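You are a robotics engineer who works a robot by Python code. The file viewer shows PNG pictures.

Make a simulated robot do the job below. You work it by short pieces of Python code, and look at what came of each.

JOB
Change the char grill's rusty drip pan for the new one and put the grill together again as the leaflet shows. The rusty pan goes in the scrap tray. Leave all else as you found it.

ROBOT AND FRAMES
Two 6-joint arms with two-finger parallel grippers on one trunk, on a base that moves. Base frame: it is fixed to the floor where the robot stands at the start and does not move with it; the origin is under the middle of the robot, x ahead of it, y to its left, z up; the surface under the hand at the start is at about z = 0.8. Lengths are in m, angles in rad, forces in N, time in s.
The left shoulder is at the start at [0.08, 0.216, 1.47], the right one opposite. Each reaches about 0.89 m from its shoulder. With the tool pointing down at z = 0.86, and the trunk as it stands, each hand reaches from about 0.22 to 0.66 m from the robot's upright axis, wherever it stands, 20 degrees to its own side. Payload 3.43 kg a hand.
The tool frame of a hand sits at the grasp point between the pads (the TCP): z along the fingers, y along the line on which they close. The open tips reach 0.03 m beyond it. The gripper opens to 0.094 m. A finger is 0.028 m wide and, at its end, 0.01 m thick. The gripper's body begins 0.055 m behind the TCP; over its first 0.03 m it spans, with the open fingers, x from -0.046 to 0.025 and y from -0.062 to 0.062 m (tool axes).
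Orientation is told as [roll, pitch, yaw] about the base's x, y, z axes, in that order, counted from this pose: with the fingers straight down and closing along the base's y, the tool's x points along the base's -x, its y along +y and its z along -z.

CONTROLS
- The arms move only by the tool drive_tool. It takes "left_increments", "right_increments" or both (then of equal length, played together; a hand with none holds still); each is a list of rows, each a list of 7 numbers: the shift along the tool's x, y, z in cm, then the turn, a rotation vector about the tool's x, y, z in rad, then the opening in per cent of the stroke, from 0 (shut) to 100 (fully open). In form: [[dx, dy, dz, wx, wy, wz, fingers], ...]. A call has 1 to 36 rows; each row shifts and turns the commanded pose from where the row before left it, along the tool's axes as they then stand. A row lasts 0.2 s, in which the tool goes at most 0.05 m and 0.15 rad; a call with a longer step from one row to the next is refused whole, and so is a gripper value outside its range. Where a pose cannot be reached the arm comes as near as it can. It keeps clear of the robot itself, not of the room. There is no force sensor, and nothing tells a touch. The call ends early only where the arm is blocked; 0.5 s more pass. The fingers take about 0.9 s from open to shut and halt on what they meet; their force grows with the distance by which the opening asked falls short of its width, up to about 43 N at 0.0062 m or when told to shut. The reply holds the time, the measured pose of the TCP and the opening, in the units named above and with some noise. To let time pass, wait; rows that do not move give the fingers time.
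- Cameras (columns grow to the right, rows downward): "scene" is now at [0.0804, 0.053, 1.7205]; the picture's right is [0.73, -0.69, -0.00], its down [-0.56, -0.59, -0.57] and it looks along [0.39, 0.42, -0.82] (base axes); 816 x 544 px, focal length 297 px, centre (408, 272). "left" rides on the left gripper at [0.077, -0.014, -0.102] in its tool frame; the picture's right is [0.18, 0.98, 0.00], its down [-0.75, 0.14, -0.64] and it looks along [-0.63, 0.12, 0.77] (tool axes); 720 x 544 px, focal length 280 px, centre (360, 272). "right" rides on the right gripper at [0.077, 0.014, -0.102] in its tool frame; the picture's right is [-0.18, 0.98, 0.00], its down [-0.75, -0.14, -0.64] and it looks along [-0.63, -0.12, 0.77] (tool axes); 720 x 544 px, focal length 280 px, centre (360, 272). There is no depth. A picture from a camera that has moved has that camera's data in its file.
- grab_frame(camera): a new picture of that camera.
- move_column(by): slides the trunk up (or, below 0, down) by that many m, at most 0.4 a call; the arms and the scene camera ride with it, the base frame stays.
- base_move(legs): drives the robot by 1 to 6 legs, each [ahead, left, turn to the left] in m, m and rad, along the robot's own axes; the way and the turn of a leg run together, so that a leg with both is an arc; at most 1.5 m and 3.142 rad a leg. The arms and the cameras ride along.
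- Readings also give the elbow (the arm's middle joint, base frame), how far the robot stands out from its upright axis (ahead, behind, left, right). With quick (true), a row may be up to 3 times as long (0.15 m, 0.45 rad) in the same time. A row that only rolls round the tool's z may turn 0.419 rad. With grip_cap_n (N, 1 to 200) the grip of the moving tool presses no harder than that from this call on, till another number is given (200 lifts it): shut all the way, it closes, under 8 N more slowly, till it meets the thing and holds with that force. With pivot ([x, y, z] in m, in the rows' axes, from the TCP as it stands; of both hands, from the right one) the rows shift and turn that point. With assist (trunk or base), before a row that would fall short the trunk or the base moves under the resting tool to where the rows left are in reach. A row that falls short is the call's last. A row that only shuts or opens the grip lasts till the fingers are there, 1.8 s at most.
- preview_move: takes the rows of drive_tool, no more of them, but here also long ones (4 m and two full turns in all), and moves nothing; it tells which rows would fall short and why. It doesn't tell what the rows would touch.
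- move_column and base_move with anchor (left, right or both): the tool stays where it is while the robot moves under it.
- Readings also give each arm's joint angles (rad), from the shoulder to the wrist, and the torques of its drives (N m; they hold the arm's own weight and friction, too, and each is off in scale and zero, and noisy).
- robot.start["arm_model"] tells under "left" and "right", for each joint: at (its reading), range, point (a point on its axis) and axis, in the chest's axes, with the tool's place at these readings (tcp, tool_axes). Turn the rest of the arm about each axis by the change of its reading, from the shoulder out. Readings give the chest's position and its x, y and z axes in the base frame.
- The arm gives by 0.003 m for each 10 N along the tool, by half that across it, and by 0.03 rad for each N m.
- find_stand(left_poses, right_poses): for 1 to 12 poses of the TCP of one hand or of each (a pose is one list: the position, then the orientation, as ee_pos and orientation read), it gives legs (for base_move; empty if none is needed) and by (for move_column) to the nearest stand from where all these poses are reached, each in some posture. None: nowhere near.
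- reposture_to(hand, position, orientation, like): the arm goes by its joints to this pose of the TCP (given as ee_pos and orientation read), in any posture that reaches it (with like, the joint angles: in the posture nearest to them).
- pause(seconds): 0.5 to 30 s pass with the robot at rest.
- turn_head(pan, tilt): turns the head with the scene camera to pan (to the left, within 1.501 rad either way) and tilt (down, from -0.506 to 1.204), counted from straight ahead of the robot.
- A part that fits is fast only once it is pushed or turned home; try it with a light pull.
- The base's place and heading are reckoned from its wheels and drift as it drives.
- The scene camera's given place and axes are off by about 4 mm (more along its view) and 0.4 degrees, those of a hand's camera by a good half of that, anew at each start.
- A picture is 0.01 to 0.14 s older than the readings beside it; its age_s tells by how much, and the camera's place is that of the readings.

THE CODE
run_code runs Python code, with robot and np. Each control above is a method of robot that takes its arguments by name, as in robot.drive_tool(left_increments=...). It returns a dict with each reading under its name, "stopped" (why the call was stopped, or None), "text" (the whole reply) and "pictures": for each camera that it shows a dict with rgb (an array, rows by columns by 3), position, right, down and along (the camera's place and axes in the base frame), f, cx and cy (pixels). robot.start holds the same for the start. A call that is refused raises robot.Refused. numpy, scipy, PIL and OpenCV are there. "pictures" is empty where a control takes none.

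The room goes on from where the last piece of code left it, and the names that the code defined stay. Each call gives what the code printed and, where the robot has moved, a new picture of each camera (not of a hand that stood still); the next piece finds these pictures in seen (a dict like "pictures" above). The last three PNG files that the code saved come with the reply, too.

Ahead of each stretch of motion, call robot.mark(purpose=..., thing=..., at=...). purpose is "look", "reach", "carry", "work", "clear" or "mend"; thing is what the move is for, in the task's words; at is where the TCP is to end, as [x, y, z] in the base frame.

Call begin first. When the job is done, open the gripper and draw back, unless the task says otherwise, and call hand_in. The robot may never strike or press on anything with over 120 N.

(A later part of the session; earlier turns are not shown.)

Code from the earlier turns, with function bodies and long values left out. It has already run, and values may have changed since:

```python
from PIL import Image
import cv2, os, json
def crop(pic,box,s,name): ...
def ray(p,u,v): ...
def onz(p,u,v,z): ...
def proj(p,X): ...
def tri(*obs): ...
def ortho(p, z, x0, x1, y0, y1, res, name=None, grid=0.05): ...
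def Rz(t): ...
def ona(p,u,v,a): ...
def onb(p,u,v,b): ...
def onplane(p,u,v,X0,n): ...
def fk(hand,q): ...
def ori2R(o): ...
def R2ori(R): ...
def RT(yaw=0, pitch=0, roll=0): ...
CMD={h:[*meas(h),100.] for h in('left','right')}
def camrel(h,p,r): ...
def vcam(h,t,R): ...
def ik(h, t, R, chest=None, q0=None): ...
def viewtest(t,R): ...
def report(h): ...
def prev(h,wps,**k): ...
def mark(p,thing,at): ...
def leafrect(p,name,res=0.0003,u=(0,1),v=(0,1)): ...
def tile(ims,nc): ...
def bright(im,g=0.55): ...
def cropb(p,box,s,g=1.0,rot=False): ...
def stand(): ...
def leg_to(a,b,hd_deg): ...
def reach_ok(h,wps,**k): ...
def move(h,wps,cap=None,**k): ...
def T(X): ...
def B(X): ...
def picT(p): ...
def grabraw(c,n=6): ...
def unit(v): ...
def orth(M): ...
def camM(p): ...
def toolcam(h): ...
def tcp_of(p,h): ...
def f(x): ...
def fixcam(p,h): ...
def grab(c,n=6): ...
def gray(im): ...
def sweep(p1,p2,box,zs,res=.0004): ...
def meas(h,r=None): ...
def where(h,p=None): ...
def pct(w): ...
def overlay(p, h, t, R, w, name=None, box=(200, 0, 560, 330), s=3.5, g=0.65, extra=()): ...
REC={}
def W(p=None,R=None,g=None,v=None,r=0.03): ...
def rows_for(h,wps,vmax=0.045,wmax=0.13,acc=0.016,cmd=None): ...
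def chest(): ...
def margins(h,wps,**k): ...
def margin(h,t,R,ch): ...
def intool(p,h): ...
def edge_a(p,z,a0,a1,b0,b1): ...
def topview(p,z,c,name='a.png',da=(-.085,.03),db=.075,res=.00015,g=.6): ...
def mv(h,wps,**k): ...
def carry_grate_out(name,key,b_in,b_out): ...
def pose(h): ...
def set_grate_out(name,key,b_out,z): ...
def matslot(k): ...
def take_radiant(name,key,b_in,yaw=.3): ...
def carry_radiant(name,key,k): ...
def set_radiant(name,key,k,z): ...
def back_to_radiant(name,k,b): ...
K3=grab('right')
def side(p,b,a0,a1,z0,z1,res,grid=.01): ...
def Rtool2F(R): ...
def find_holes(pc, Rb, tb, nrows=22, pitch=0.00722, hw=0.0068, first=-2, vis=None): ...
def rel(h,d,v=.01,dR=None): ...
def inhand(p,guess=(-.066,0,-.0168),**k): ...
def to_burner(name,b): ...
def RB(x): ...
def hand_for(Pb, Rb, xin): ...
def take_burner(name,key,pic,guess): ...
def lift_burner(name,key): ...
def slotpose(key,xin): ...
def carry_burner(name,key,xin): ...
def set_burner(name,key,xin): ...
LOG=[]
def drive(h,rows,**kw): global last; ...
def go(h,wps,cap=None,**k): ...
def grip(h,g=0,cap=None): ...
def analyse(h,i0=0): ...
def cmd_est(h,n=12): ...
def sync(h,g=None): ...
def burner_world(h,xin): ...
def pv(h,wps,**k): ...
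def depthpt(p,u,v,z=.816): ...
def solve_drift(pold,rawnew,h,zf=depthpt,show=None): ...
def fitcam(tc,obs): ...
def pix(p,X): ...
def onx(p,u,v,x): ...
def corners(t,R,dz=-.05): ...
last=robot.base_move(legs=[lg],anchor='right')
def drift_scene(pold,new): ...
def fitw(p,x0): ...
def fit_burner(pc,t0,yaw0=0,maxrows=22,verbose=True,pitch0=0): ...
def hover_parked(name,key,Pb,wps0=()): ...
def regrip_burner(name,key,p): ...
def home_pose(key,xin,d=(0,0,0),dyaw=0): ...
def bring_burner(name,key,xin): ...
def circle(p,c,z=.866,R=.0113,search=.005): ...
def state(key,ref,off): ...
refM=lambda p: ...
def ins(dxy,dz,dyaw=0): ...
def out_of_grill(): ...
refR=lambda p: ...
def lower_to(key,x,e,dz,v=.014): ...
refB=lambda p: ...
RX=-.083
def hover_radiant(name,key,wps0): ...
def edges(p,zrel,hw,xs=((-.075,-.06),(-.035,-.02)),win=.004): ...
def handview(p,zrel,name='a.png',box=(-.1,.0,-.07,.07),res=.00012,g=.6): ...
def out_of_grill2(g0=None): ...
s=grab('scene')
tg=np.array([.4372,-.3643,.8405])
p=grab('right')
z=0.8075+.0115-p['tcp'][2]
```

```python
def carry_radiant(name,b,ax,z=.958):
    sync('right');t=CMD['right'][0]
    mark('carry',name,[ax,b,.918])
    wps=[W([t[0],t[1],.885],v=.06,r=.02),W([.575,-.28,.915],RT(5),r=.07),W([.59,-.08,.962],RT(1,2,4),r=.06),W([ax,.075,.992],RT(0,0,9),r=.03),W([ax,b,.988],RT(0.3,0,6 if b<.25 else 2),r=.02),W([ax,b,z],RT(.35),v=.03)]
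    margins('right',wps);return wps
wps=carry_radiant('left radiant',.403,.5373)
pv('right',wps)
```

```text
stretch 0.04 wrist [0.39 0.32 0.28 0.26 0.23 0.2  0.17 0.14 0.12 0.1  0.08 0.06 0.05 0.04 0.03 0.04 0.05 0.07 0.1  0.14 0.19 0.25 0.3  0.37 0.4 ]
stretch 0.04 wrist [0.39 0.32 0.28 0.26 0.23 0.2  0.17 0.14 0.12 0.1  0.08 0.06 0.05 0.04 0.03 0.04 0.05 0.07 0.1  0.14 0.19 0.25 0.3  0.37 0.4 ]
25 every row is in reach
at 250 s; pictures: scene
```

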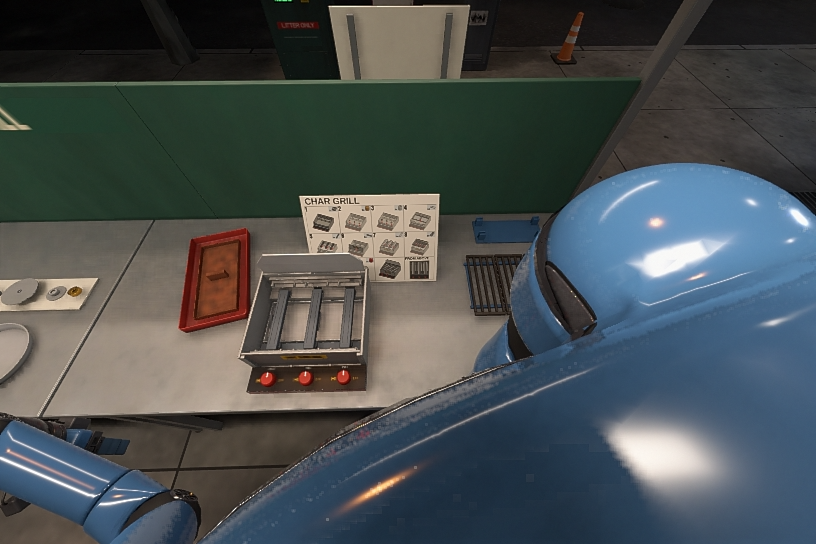

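```python
mv('right',wps)
p=grab('right');print(p['tcp'],np.degrees(R2ori(p['R'])));REC['r3r_pre']=p
edges(p,-.0205,.028);handview(p,-.0205,'a.png',box=(-.11,.02,-.07,.07))
topview(p,.914,p['tcp'],'b.png',da=(-.11,.02))
topview(p,.886,p['tcp'],'c.png',da=(-.11,.02))
```

```text
right at [0.5361 0.4042 0.9576] err mm [-1.2  1.2 -0.4] rot err deg [ 0.17  0.17 -0.15] w 0.0555 chest [0.102  0.0171 1.4412] t 255.2
right cam-tcp [0.5368 0.405  0.9588] err mm [-0.5  2.   0.8] rot [ 0.07  0.07 -0.05]
[0.5368 0.405  0.9588] [0.0744 0.0727 0.2981]
edges [[0.0272, 0.0272], [-0.027, -0.027]] width [0.0543 0.0541] y at tcp 0.0001 yaw 0.00
at 255 s; pictures: scene, right, a.png, b.png, c.png
```

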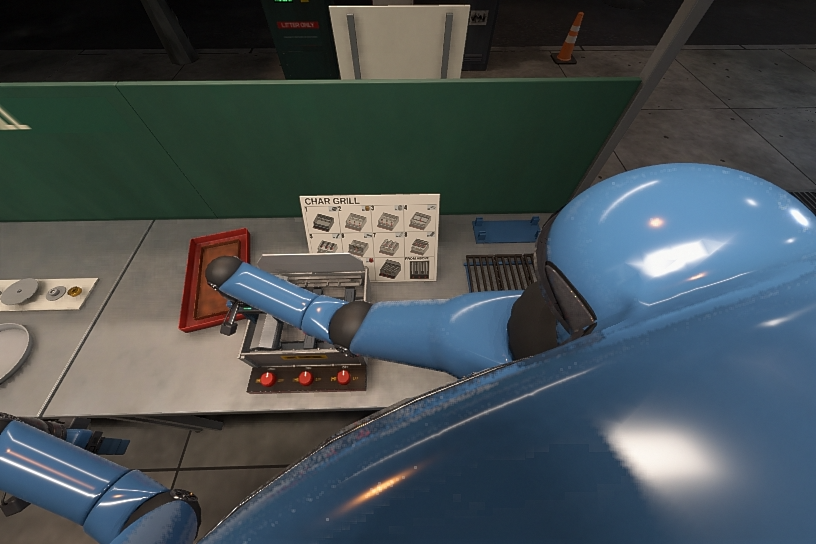

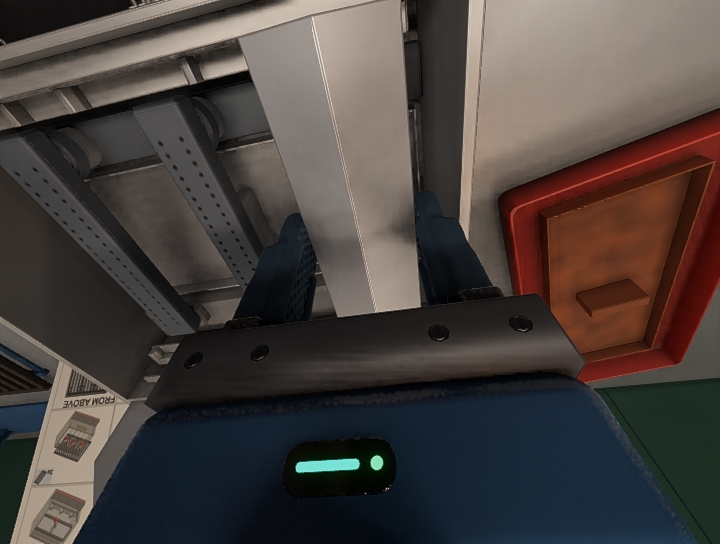

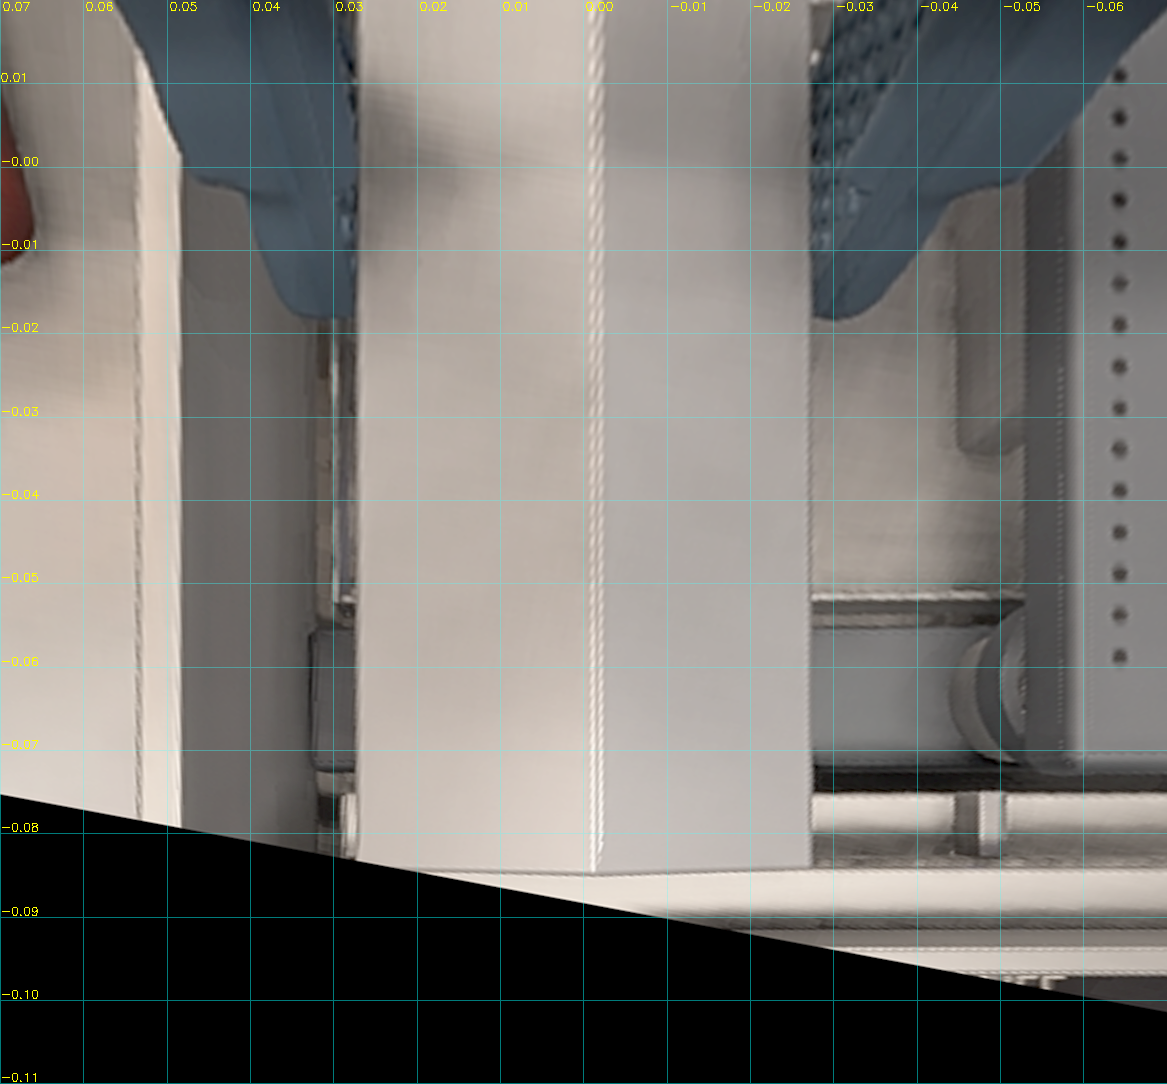

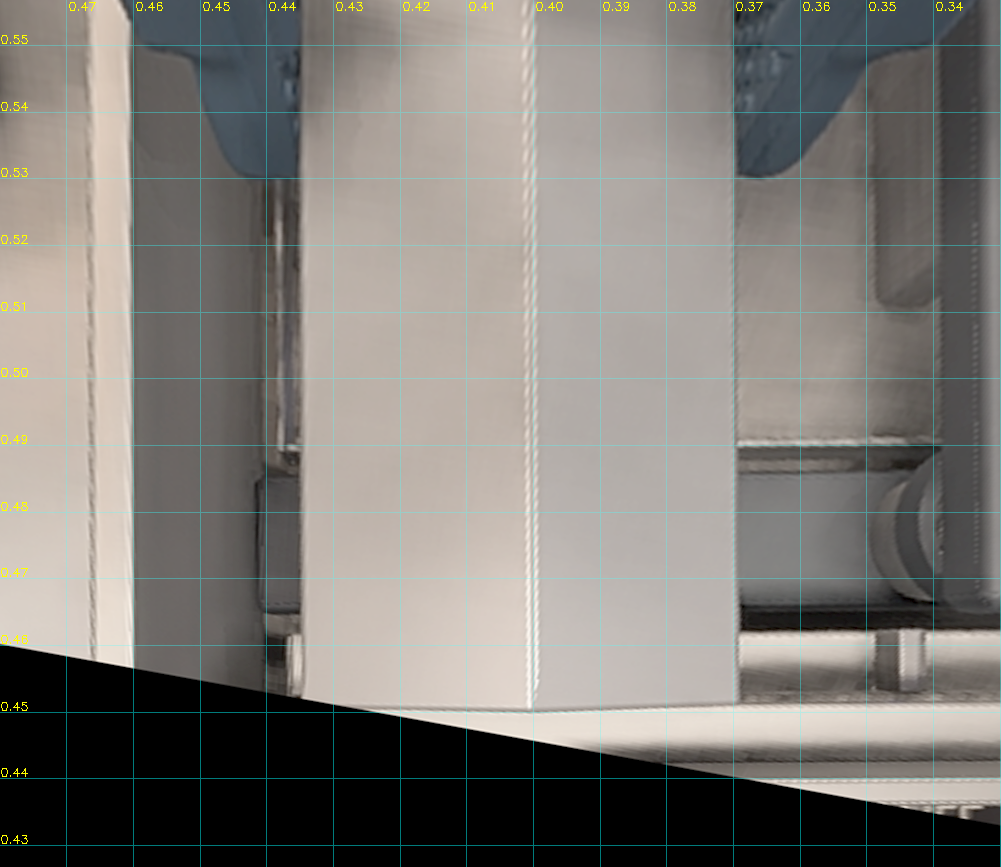

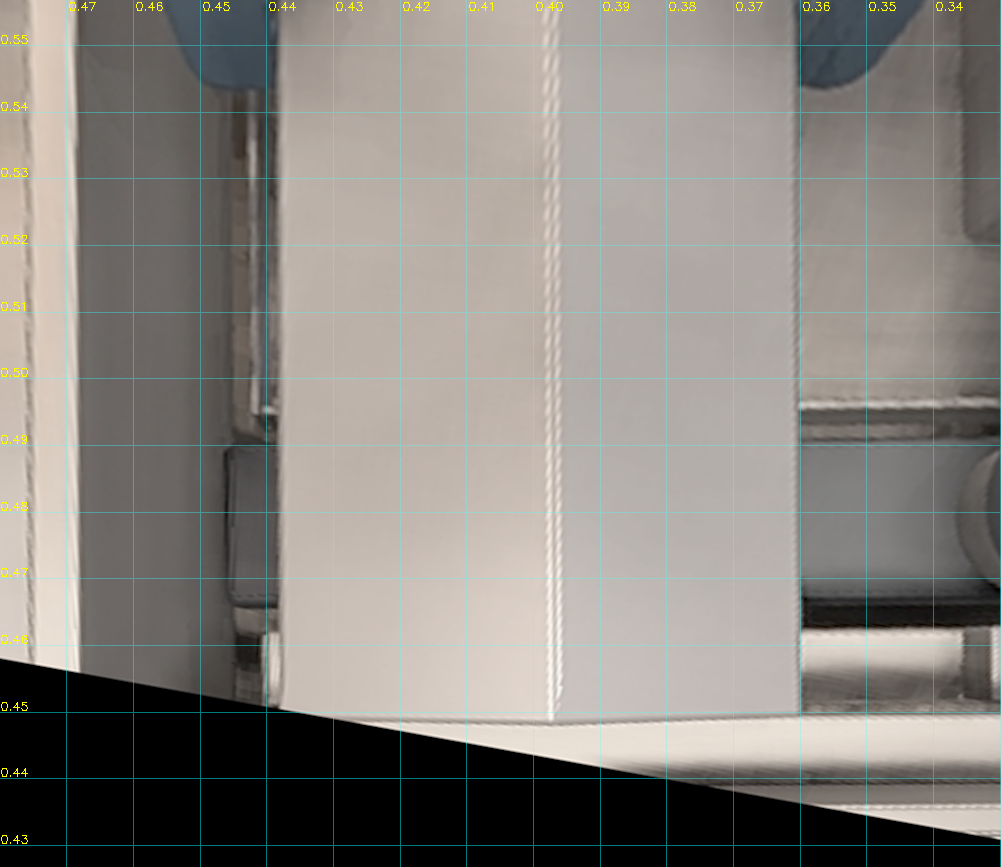

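```python
try: print(fit_burner(p,[.4855,.2995,.8825]))
except Exception as e: print(e)
ims=[bright(ortho(q,.895,.435,.50,.24,.47,.0002,None,.01),.6) for q in (p,REC['r3_in'],K3,REC['b3_home'] if isinstance(REC['b3_home'],dict) else p)]
Image.fromarray(np.vstack(ims)).save('a.png')
```

```text
burner [0.4866 0.2987 0.8829] yaw 0.36 pitch -0.01 n 32 k0 0 rms 0.08
[ 0.4866  0.2987  0.8829  0.0062 -0.0002]
at 255 s; pictures: a.png
```

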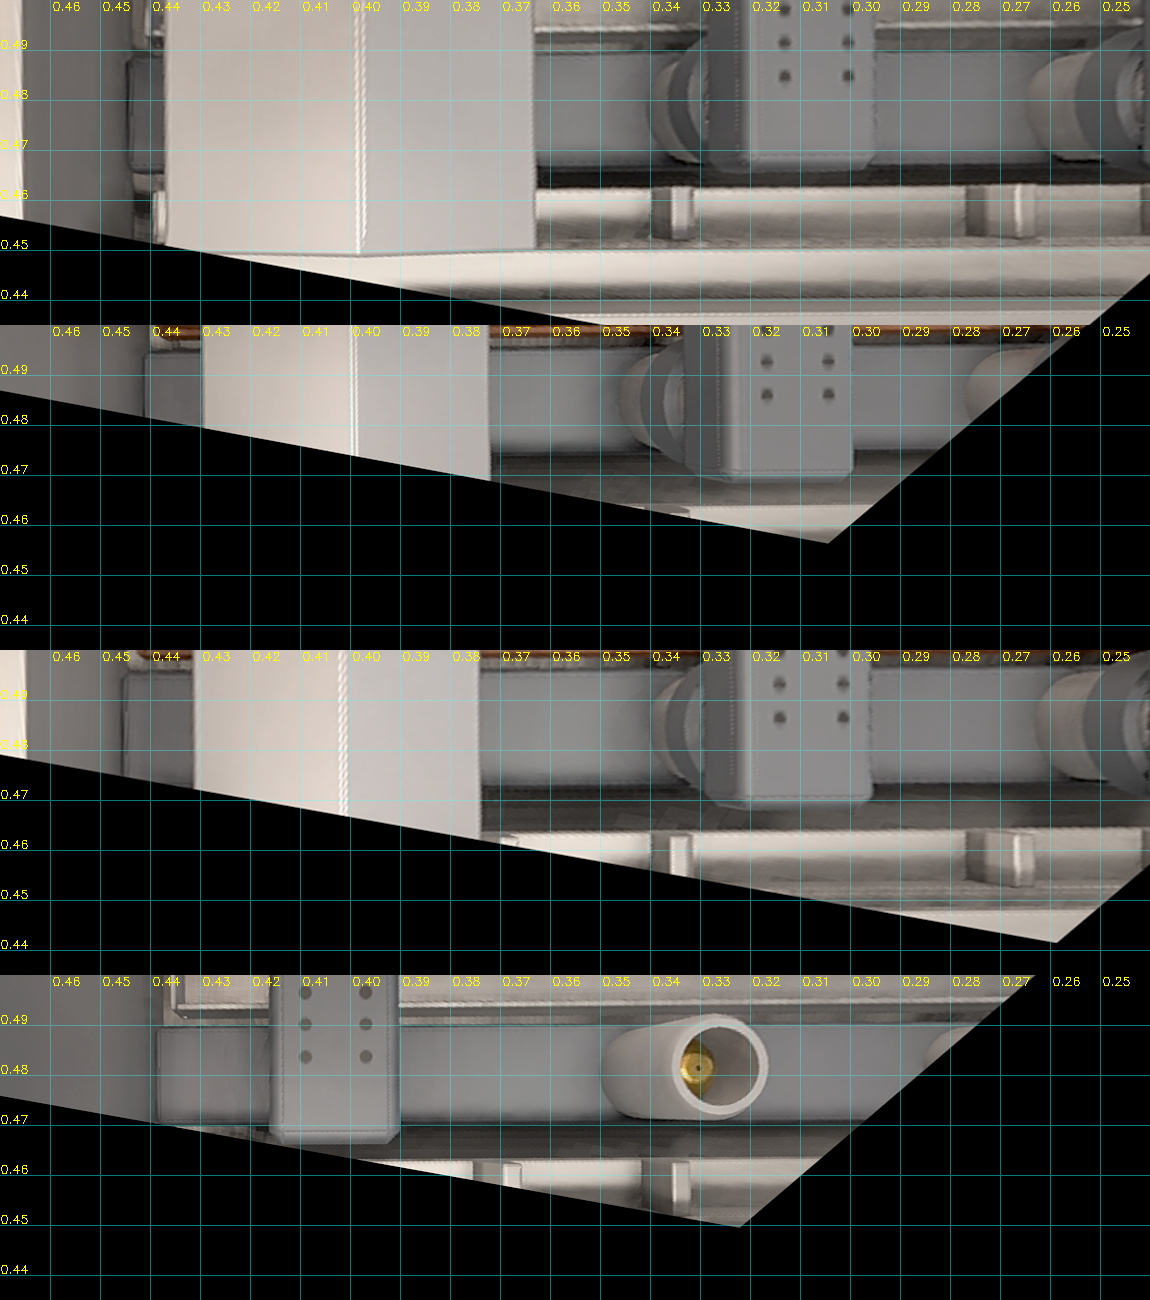

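```python
sync('right');t,R,g=CMD['right'];print(t)
t1=t+[.0002,-.0028,-.004]
mv('right',[W(t1,v=.012,r=.001),W([t1[0],t1[1],.939],v=.015)])
p=grab('right');print(p['tcp'],np.degrees(R2ori(p['R'])),last['right_joint torques'])
edges(p,-.0205,.028);handview(p,-.0205,'a.png',box=(-.11,.02,-.07,.07))
print(fit_burner(p,[.4855,.2995,.8825]))
```

```text
[0.5369 0.4032 0.9578]
right at [0.5362 0.4    0.94  ] err mm [-0.9 -0.4  1. ] rot err deg [ 0.17  0.16 -0.17] w 0.0555 chest [0.1038 0.0163 1.4405] t 256.1
right cam-tcp [0.5363 0.4006 0.9407] err mm [-0.9  0.3  1.7] rot [ 0.27  0.16 -0.12]
[0.5363 0.4006 0.9407] [0.2683 0.1712 0.2536] [-0.77, 18.23, 0.37, 9.15, 0.09, 0.1, 0.02]
edges [[0.0272, 0.0268], [-0.0272, -0.0268]] width [0.0543 0.0537] y at tcp 0.0000 yaw 0.00
burner [0.4857 0.2984 0.8824] yaw 0.33 pitch -0.10 n 30 k0 0 rms 0.09
[ 0.4857  0.2984  0.8824  0.0058 -0.0017]
at 256 s; pictures: scene, right, a.png
```

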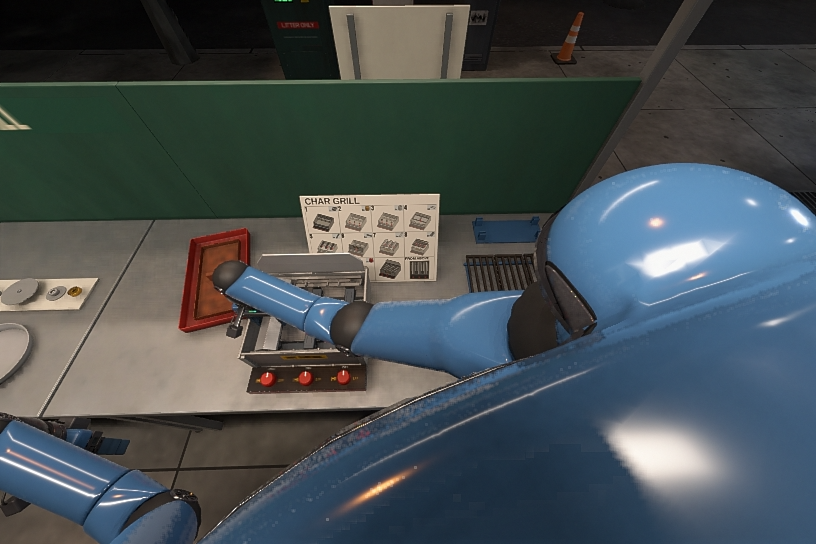

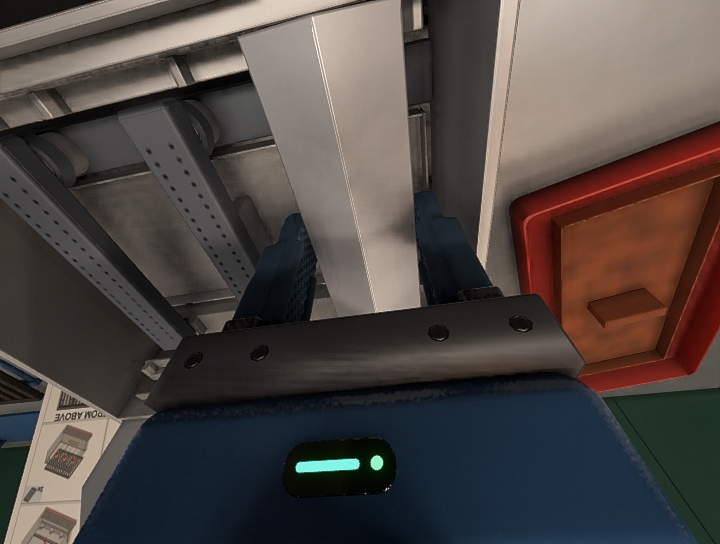

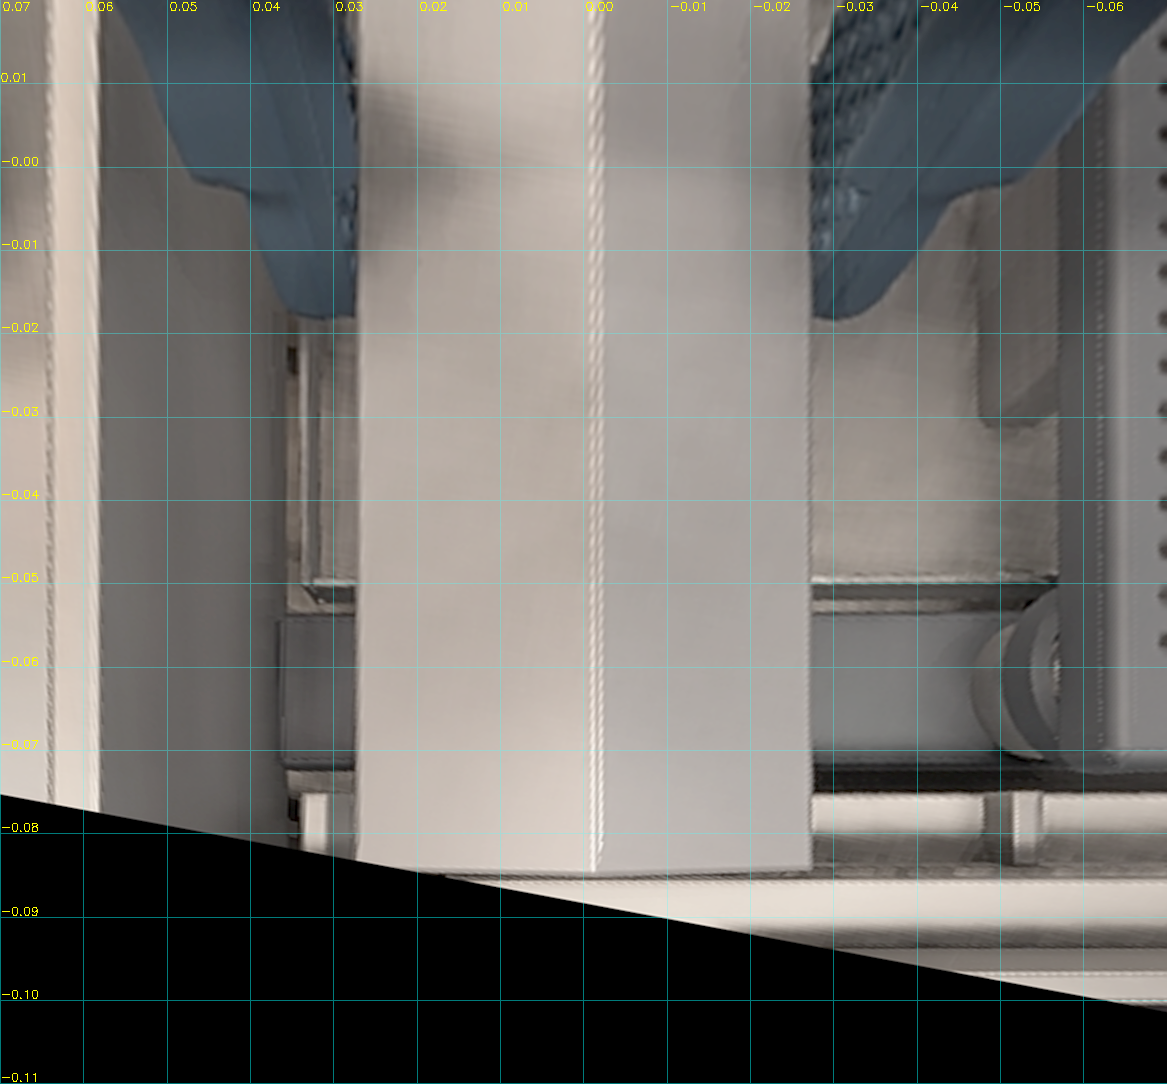

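```python
sync('right');t,R,g=CMD['right'];print(t)
mv('right',[W([t[0]+.0002,t[1]+.0006,.926],v=.015,r=.001),W([t[0]+.0002,t[1]+.0006,.9155],v=.008)]);LOG[-1]['wt']=.1
p=grab('right');print(p['tcp'],np.degrees(R2ori(p['R'])),last['right_joint torques']);REC['r3r_in']=p
edges(p,-.0205,.028);handview(p,-.0205,'a.png',box=(-.11,.02,-.07,.07))
print(fit_burner(p,[.4855,.2995,.8825]))
```

```text
[0.5368 0.4003 0.9394]
right at [0.5382 0.4011 0.9206] err mm [1.1 0.2 5.1] rot err deg [-0.27 -0.03  0.05] w 0.0555 chest [0.1018 0.016  1.4407] t 257.1
right cam-tcp [0.5372 0.4015 0.921 ] err mm [0.2 0.6 5.5] rot [-0.14 -0.12 -0.06]
[0.5372 0.4015 0.921 ] [-0.1001 -0.0901  0.3197] [-0.34, 13.39, 0.31, 5.46, 0.07, 0.91, -0.02]
edges [[0.0272, 0.0268], [-0.027, -0.0268]] width [0.0542 0.0537] y at tcp -0.0000 yaw -0.07
burner [0.4861 0.298  0.8816] yaw 0.35 pitch -0.00 n 29 k0 0 rms 0.10
[ 0.4861  0.298   0.8816  0.0061 -0.0001]
at 257 s; pictures: scene, right, a.png
```

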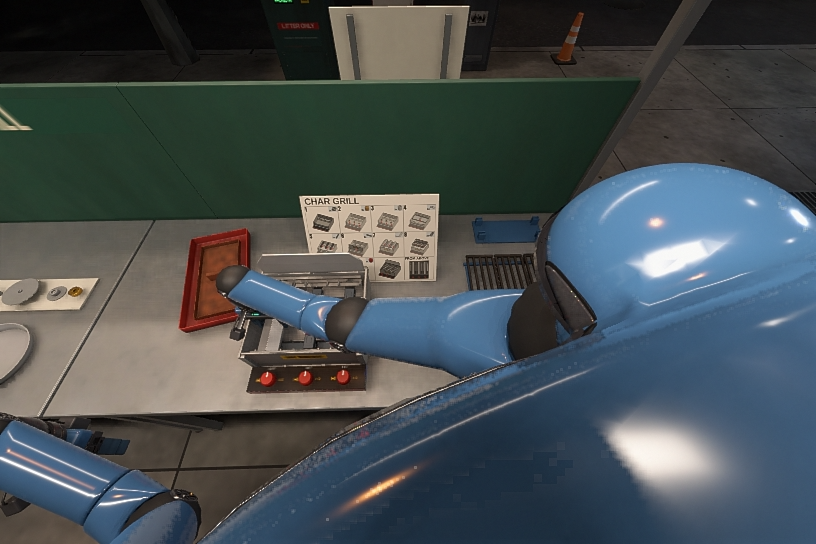

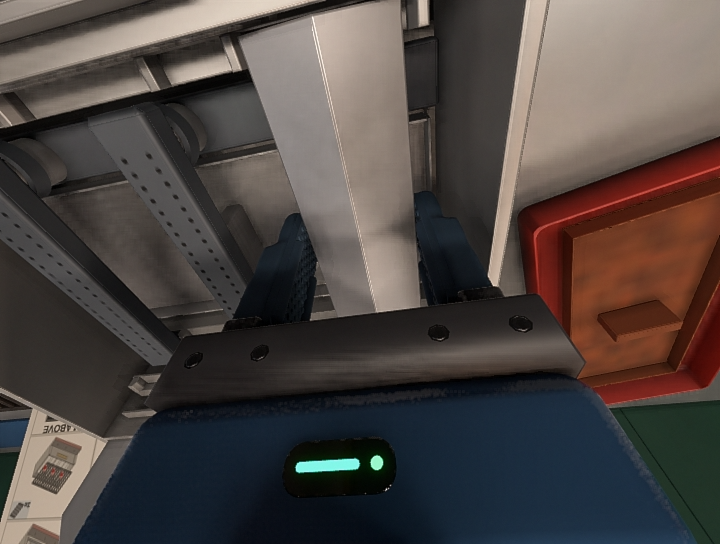

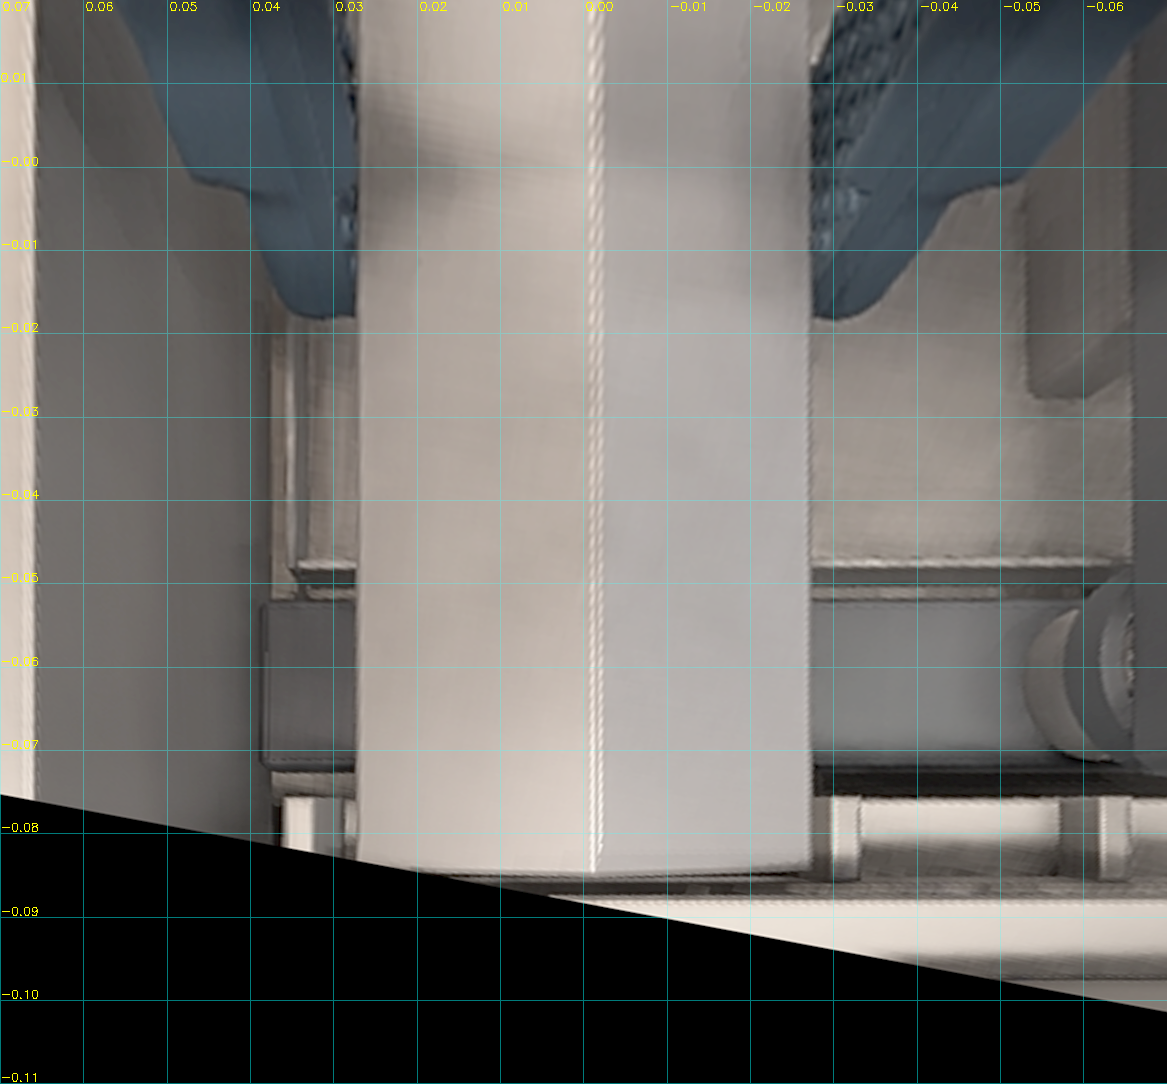

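```python
def redges(q,z,b,a0,a1,hw=.028,win=.004):
    res=.0001;out=[]
    for sg in(1,-1):
        im=ortho(q,z,a0,a1,b+sg*hw-win,b+sg*hw+win,res,None,0).astype(float).mean(0);d=np.linalg.norm(np.diff(cv2.GaussianBlur(im[None],(0,0),2)[0],axis=0),axis=1)
        out.append(b+sg*hw+win-(np.argmax(d)+.5)*res)
    return np.array(out)
for nm,q in(('now',p),('r3_in',REC['r3_in']),('K3',K3)):
    for a0,a1 in((.49,.5),(.51,.52)):
        e=redges(q,.8975,.402,a0,a1);print(nm,e,'w %.4f'%(e[0]-e[1]),'c %.4f'%e.mean(),'camz',q['position'][2].round(4))
    try: fit_burner(q,[.4855,.2995,.8825])
    except Exception as ex: print(ex)
# in-hand widths in the original grip
edges(REC['r3_in'],-.0205,.028,xs=((-.07,-.06),(-.035,-.02)));print(REC['r3_in']['tcp'])
```

```text
now [0.4284 0.3734] w 0.0550 c 0.4009 camz 1.0227
now [0.4286 0.3735] w 0.0551 c 0.4010 camz 1.0227
burner [0.4861 0.298  0.8816] yaw 0.35 pitch -0.00 n 29 k0 0 rms 0.10
r3_in [0.4293 0.3734] w 0.0559 c 0.4013 camz 1.0192
r3_in [0.4295 0.3735] w 0.0559 c 0.4015 camz 1.0192
burner [0.4862 0.2999 0.8823] yaw 0.43 pitch -0.06 n 35 k0 0 rms 0.11
K3 [0.4311 0.375 ] w 0.0560 c 0.4031 camz 1.0715
K3 [0.4313 0.3751] w 0.0561 c 0.4032 camz 1.0715
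burner [0.4867 0.3002 0.883 ] yaw 0.35 pitch -0.04 n 36 k0 0 rms 0.09
edges [[0.0272, 0.0274], [-0.0292, -0.0288]] width [0.0564 0.0563] y at tcp -0.0005 yaw 0.38
[0.5629 0.4021 0.9173]
at 257 s; pictures: none, as the robot has not moved
```

```python
def release(name,w,up=.003):
    sync('right');t,R,g=CMD['right'];mark('clear',name,t+[0,0,.06])
    drive('right',[[0,0,-up*100,0,0,0,float(g)],[0,0,0,0,0,0,float(pct(w))]]);LOG[-1]['wt']=.1
    CMD['right'][0]=t+[0,0,up];CMD['right'][2]=pct(w);report('right')
    return grab('right')
p=release('left radiant',.064);REC['r3_home']=p
print(p['tcp']);e=redges(p,.8975,.402,.49,.5);print(e,e[0]-e[1])
sync('right');t=CMD['right'][0]
mv('right',[W([t[0],t[1],.975],v=.06)])
p=grab('right');REC['r3_home2']=p;e=redges(p,.8975,.402,.49,.5);print(e,e[0]-e[1]);e=redges(p,.8975,.402,.53,.54);print(e,e[0]-e[1])
topview(p,.8975,p['tcp'],'a.png',da=(-.11,.04))
```

```text
right at [0.5366 0.4023 0.9181] err mm [-0.6  1.5 -0.5] rot err deg [-0.26 -0.02  0.07] w 0.0633 chest [0.1033 0.0174 1.442 ] t 258.1
[0.5386 0.4018 0.9171]
[0.4281 0.3731] 0.05490000000000006
right at [0.5377 0.4011 0.9733] err mm [ 0.5  0.2 -1.7] rot err deg [-0.25 -0.01  0.06] w 0.0633 chest [0.1032 0.0173 1.442 ] t 259.4
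right cam-tcp [0.5383 0.4018 0.9736] err mm [ 1.2  0.9 -1.4] rot [-0.26 -0.17 -0.05]
[0.4297 0.3745] 0.05510000000000004
[0.4299 0.3748] 0.05510000000000004
at 259 s; pictures: scene, right, a.png
```

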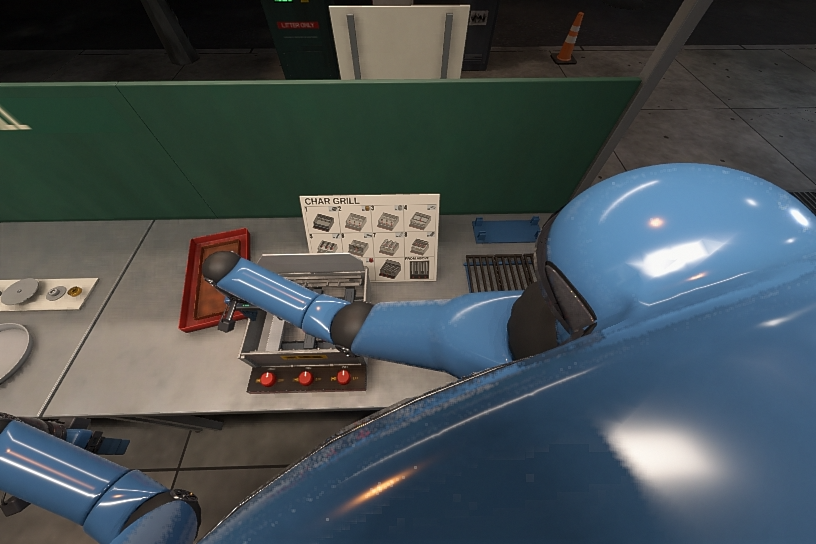

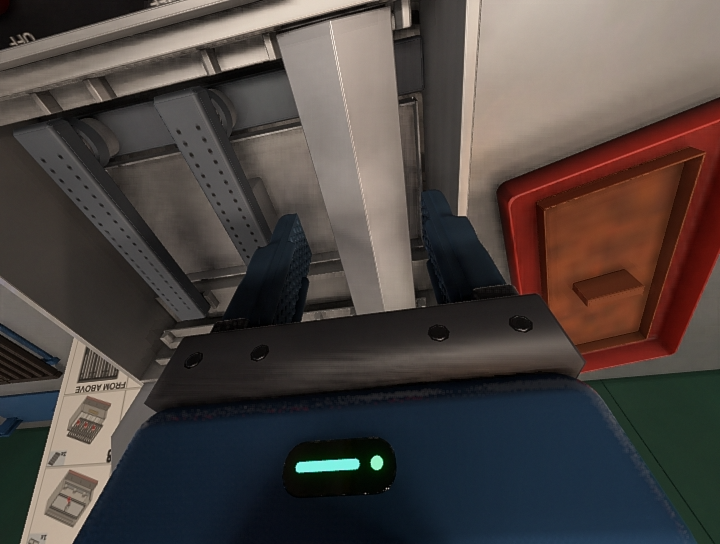

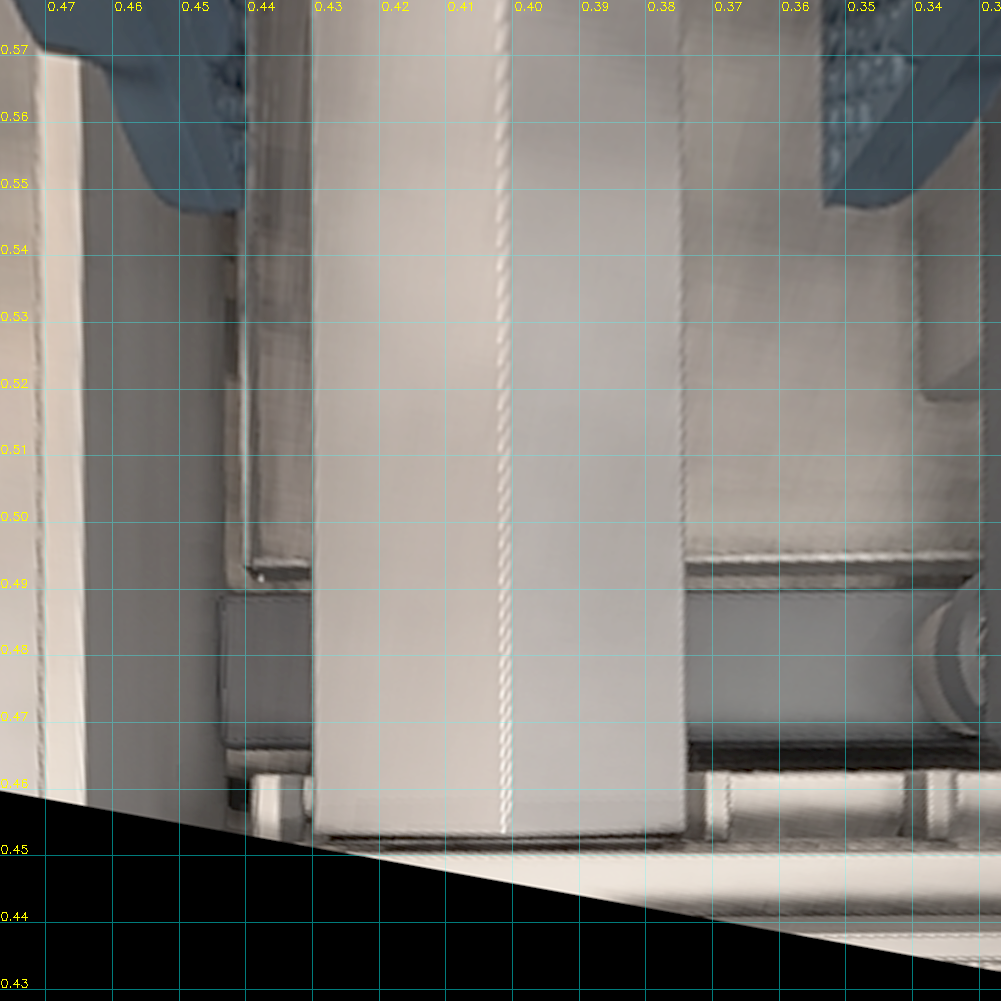

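```python
def hover_radiant(name,key,wps0,dxy=(0,0)):
    t0,R0_=REC[key+'_outpose'];yaw=np.degrees(R2ori(R0_)[2]);off=REC[key+'_pose'][0][0]-.4525
    tg=t0+Rz(np.radians(yaw))@np.array([-off-RX+dxy[0],dxy[1],0]);tg[2]=.84;mark('reach',name,tg)
    wps=[*wps0,W([.585,-.27,.92],RT(5),r=.07),W([tg[0],tg[1],.89],RT(yaw),r=.02),W([tg[0],tg[1],.864],v=.03)]
    margins('right',wps);mv('right',wps);return grab('right')
sync('right');t=CMD['right'][0]
p=hover_radiant('middle radiant','r2',[W([.54,.33,.984],RT(0,1,2),r=.03),W([.556,.09,.984],RT(0,4,5),r=.04),W([.61,-.08,.955],RT(1,3,3),r=.06)])
print(p['tcp'],np.degrees(R2ori(p['R'])))
z=.818-p['tcp'][2];edges(p,z,.0275,win=.006);handview(p,z,'a.png',box=(-.1,.02,-.07,.07))
```

```text
stretch 0.062 wrist [0.3  0.24 0.17 0.13 0.1  0.08 0.08 0.08 0.09 0.1  0.11 0.11 0.12 0.13 0.14 0.16 0.18 0.2  0.22 0.24 0.25 0.27 0.32 0.35]
right at [ 0.4446 -0.4409  0.8622] err mm [-1.2 -1.5 -1.8] rot err deg [ 0.25 -0.14 -0.11] w 0.0633 chest [0.1033 0.0168 1.4421] t 264.5
right cam-tcp [ 0.4446 -0.4402  0.8624] err mm [-1.2 -0.7 -1.6] rot [ 0.2  -0.12 -0.22]
[ 0.4446 -0.4402  0.8624] [ 0.1874 -0.143   7.3111]
edges [[0.0288, 0.0292], [-0.0255, -0.0258]] width [0.0544 0.055 ] y at tcp 0.0017 yaw 0.00
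at 265 s; pictures: scene, right, a.png
```

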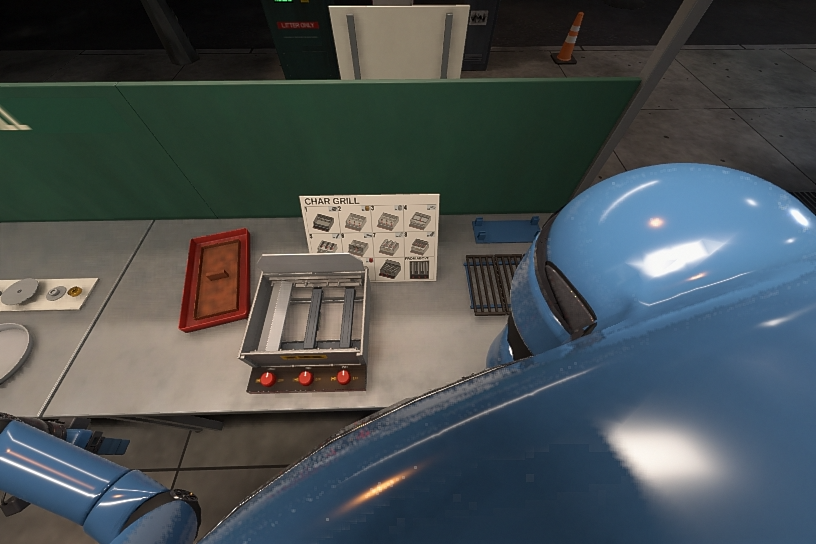

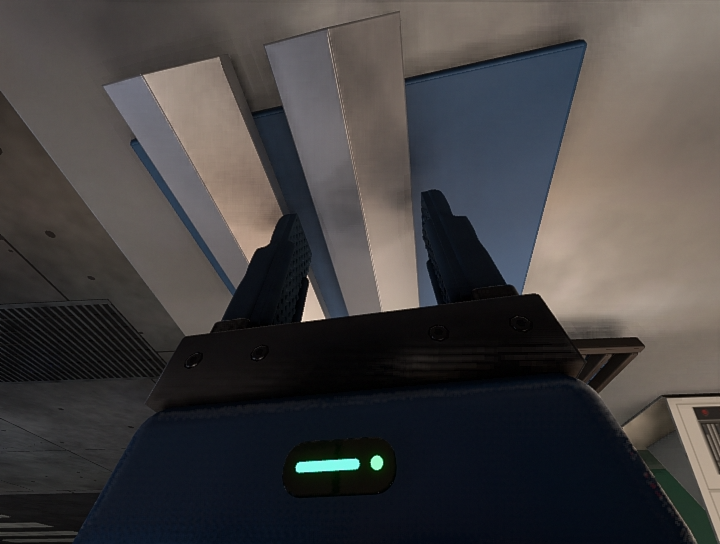

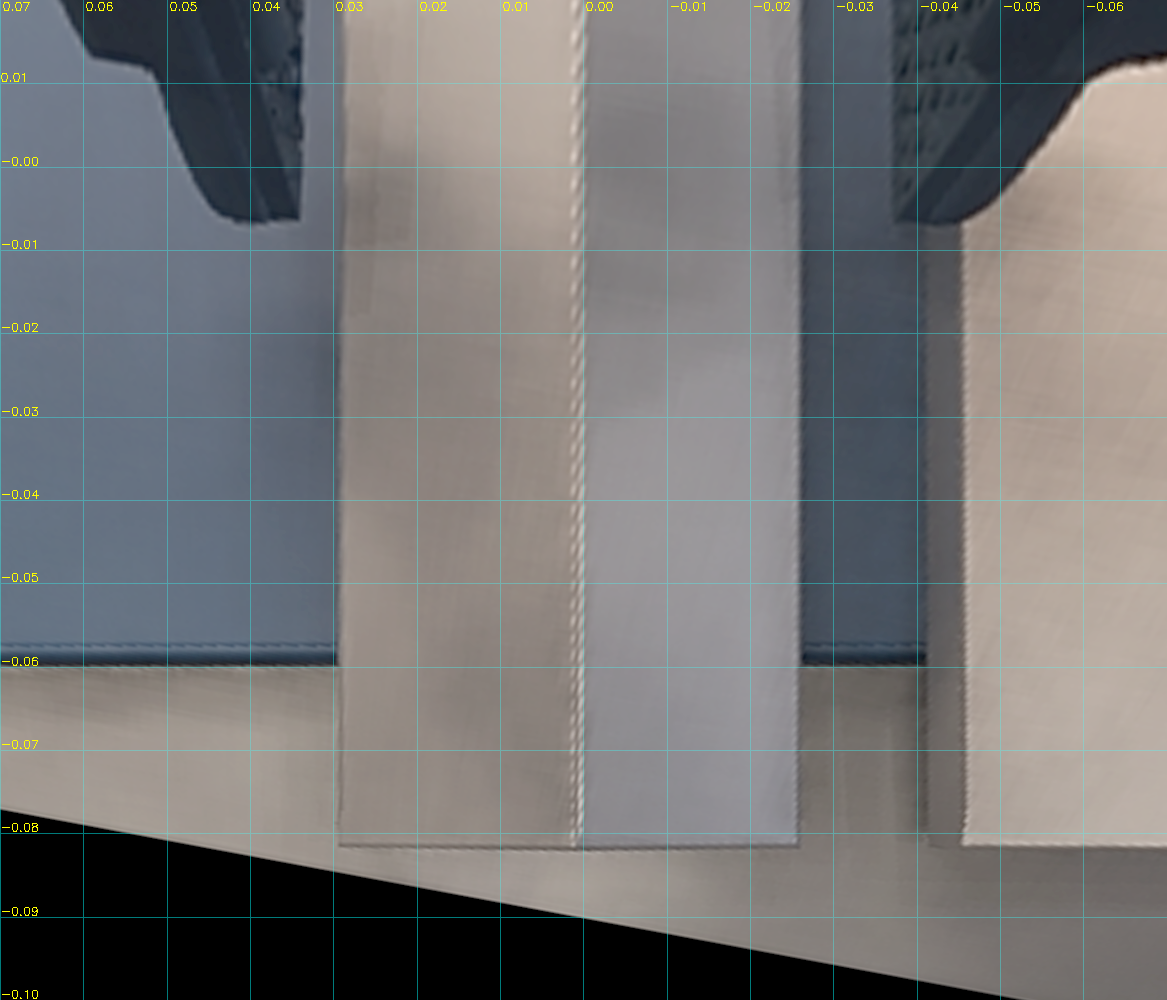

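```python
def down_on_radiant(p,dx,dy,dyaw=0):
    yaw=np.degrees(R2ori(p['R'])[2])+dyaw
    tg=p['tcp']+Rz(np.radians(yaw))@np.array([dx,dy,0]);tg[2]=.839
    mv('right',[W([tg[0],tg[1],.856],RT(yaw),v=.02,r=.003),W(tg,v=.025)])
    q=grab('right');z=.818-q['tcp'][2];y,_=edges(q,z,.0275,win=.005);print(q['tcp'])
    if abs(y)<.0022 and q['tcp'][2]<.8415:
        grip('right',0);q=grab('right');edges(q,z,.0275)
    print(q['tcp'],np.degrees(R2ori(q['R'])));handview(q,z,'a.png',box=(-.1,.02,-.07,.07));return q
p=down_on_radiant(p,.0025,.0017);REC['r2r_grip']=p
```

```text
right at [ 0.4455 -0.4394  0.84  ] err mm [-1.4 -1.2  1. ] rot err deg [ 0.23 -0.03  0.11] w 0.0633 chest [0.1032 0.0169 1.4421] t 265.4
right cam-tcp [ 0.4462 -0.4388  0.8395] err mm [-0.6 -0.7  0.5] rot [ 0.2  -0.19 -0.06]
edges [[0.0274, 0.0278], [-0.027, -0.0272]] width [0.0544 0.0551] y at tcp 0.0003 yaw 0.07
[ 0.4462 -0.4388  0.8395]
right at [ 0.4456 -0.4393  0.8405] err mm [-1.3 -1.1  1.5] rot err deg [ 0.25 -0.14  0.11] w 0.0557 chest [0.1031 0.0169 1.4421] t 266.4
edges [[0.027, 0.0274], [-0.0274, -0.0276]] width [0.0544 0.0551] y at tcp -0.0001 yaw 0.07
[ 0.4464 -0.4388  0.8399] [ 0.1533 -0.2293  7.2469]
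at 266 s; pictures: scene, right, a.png
```

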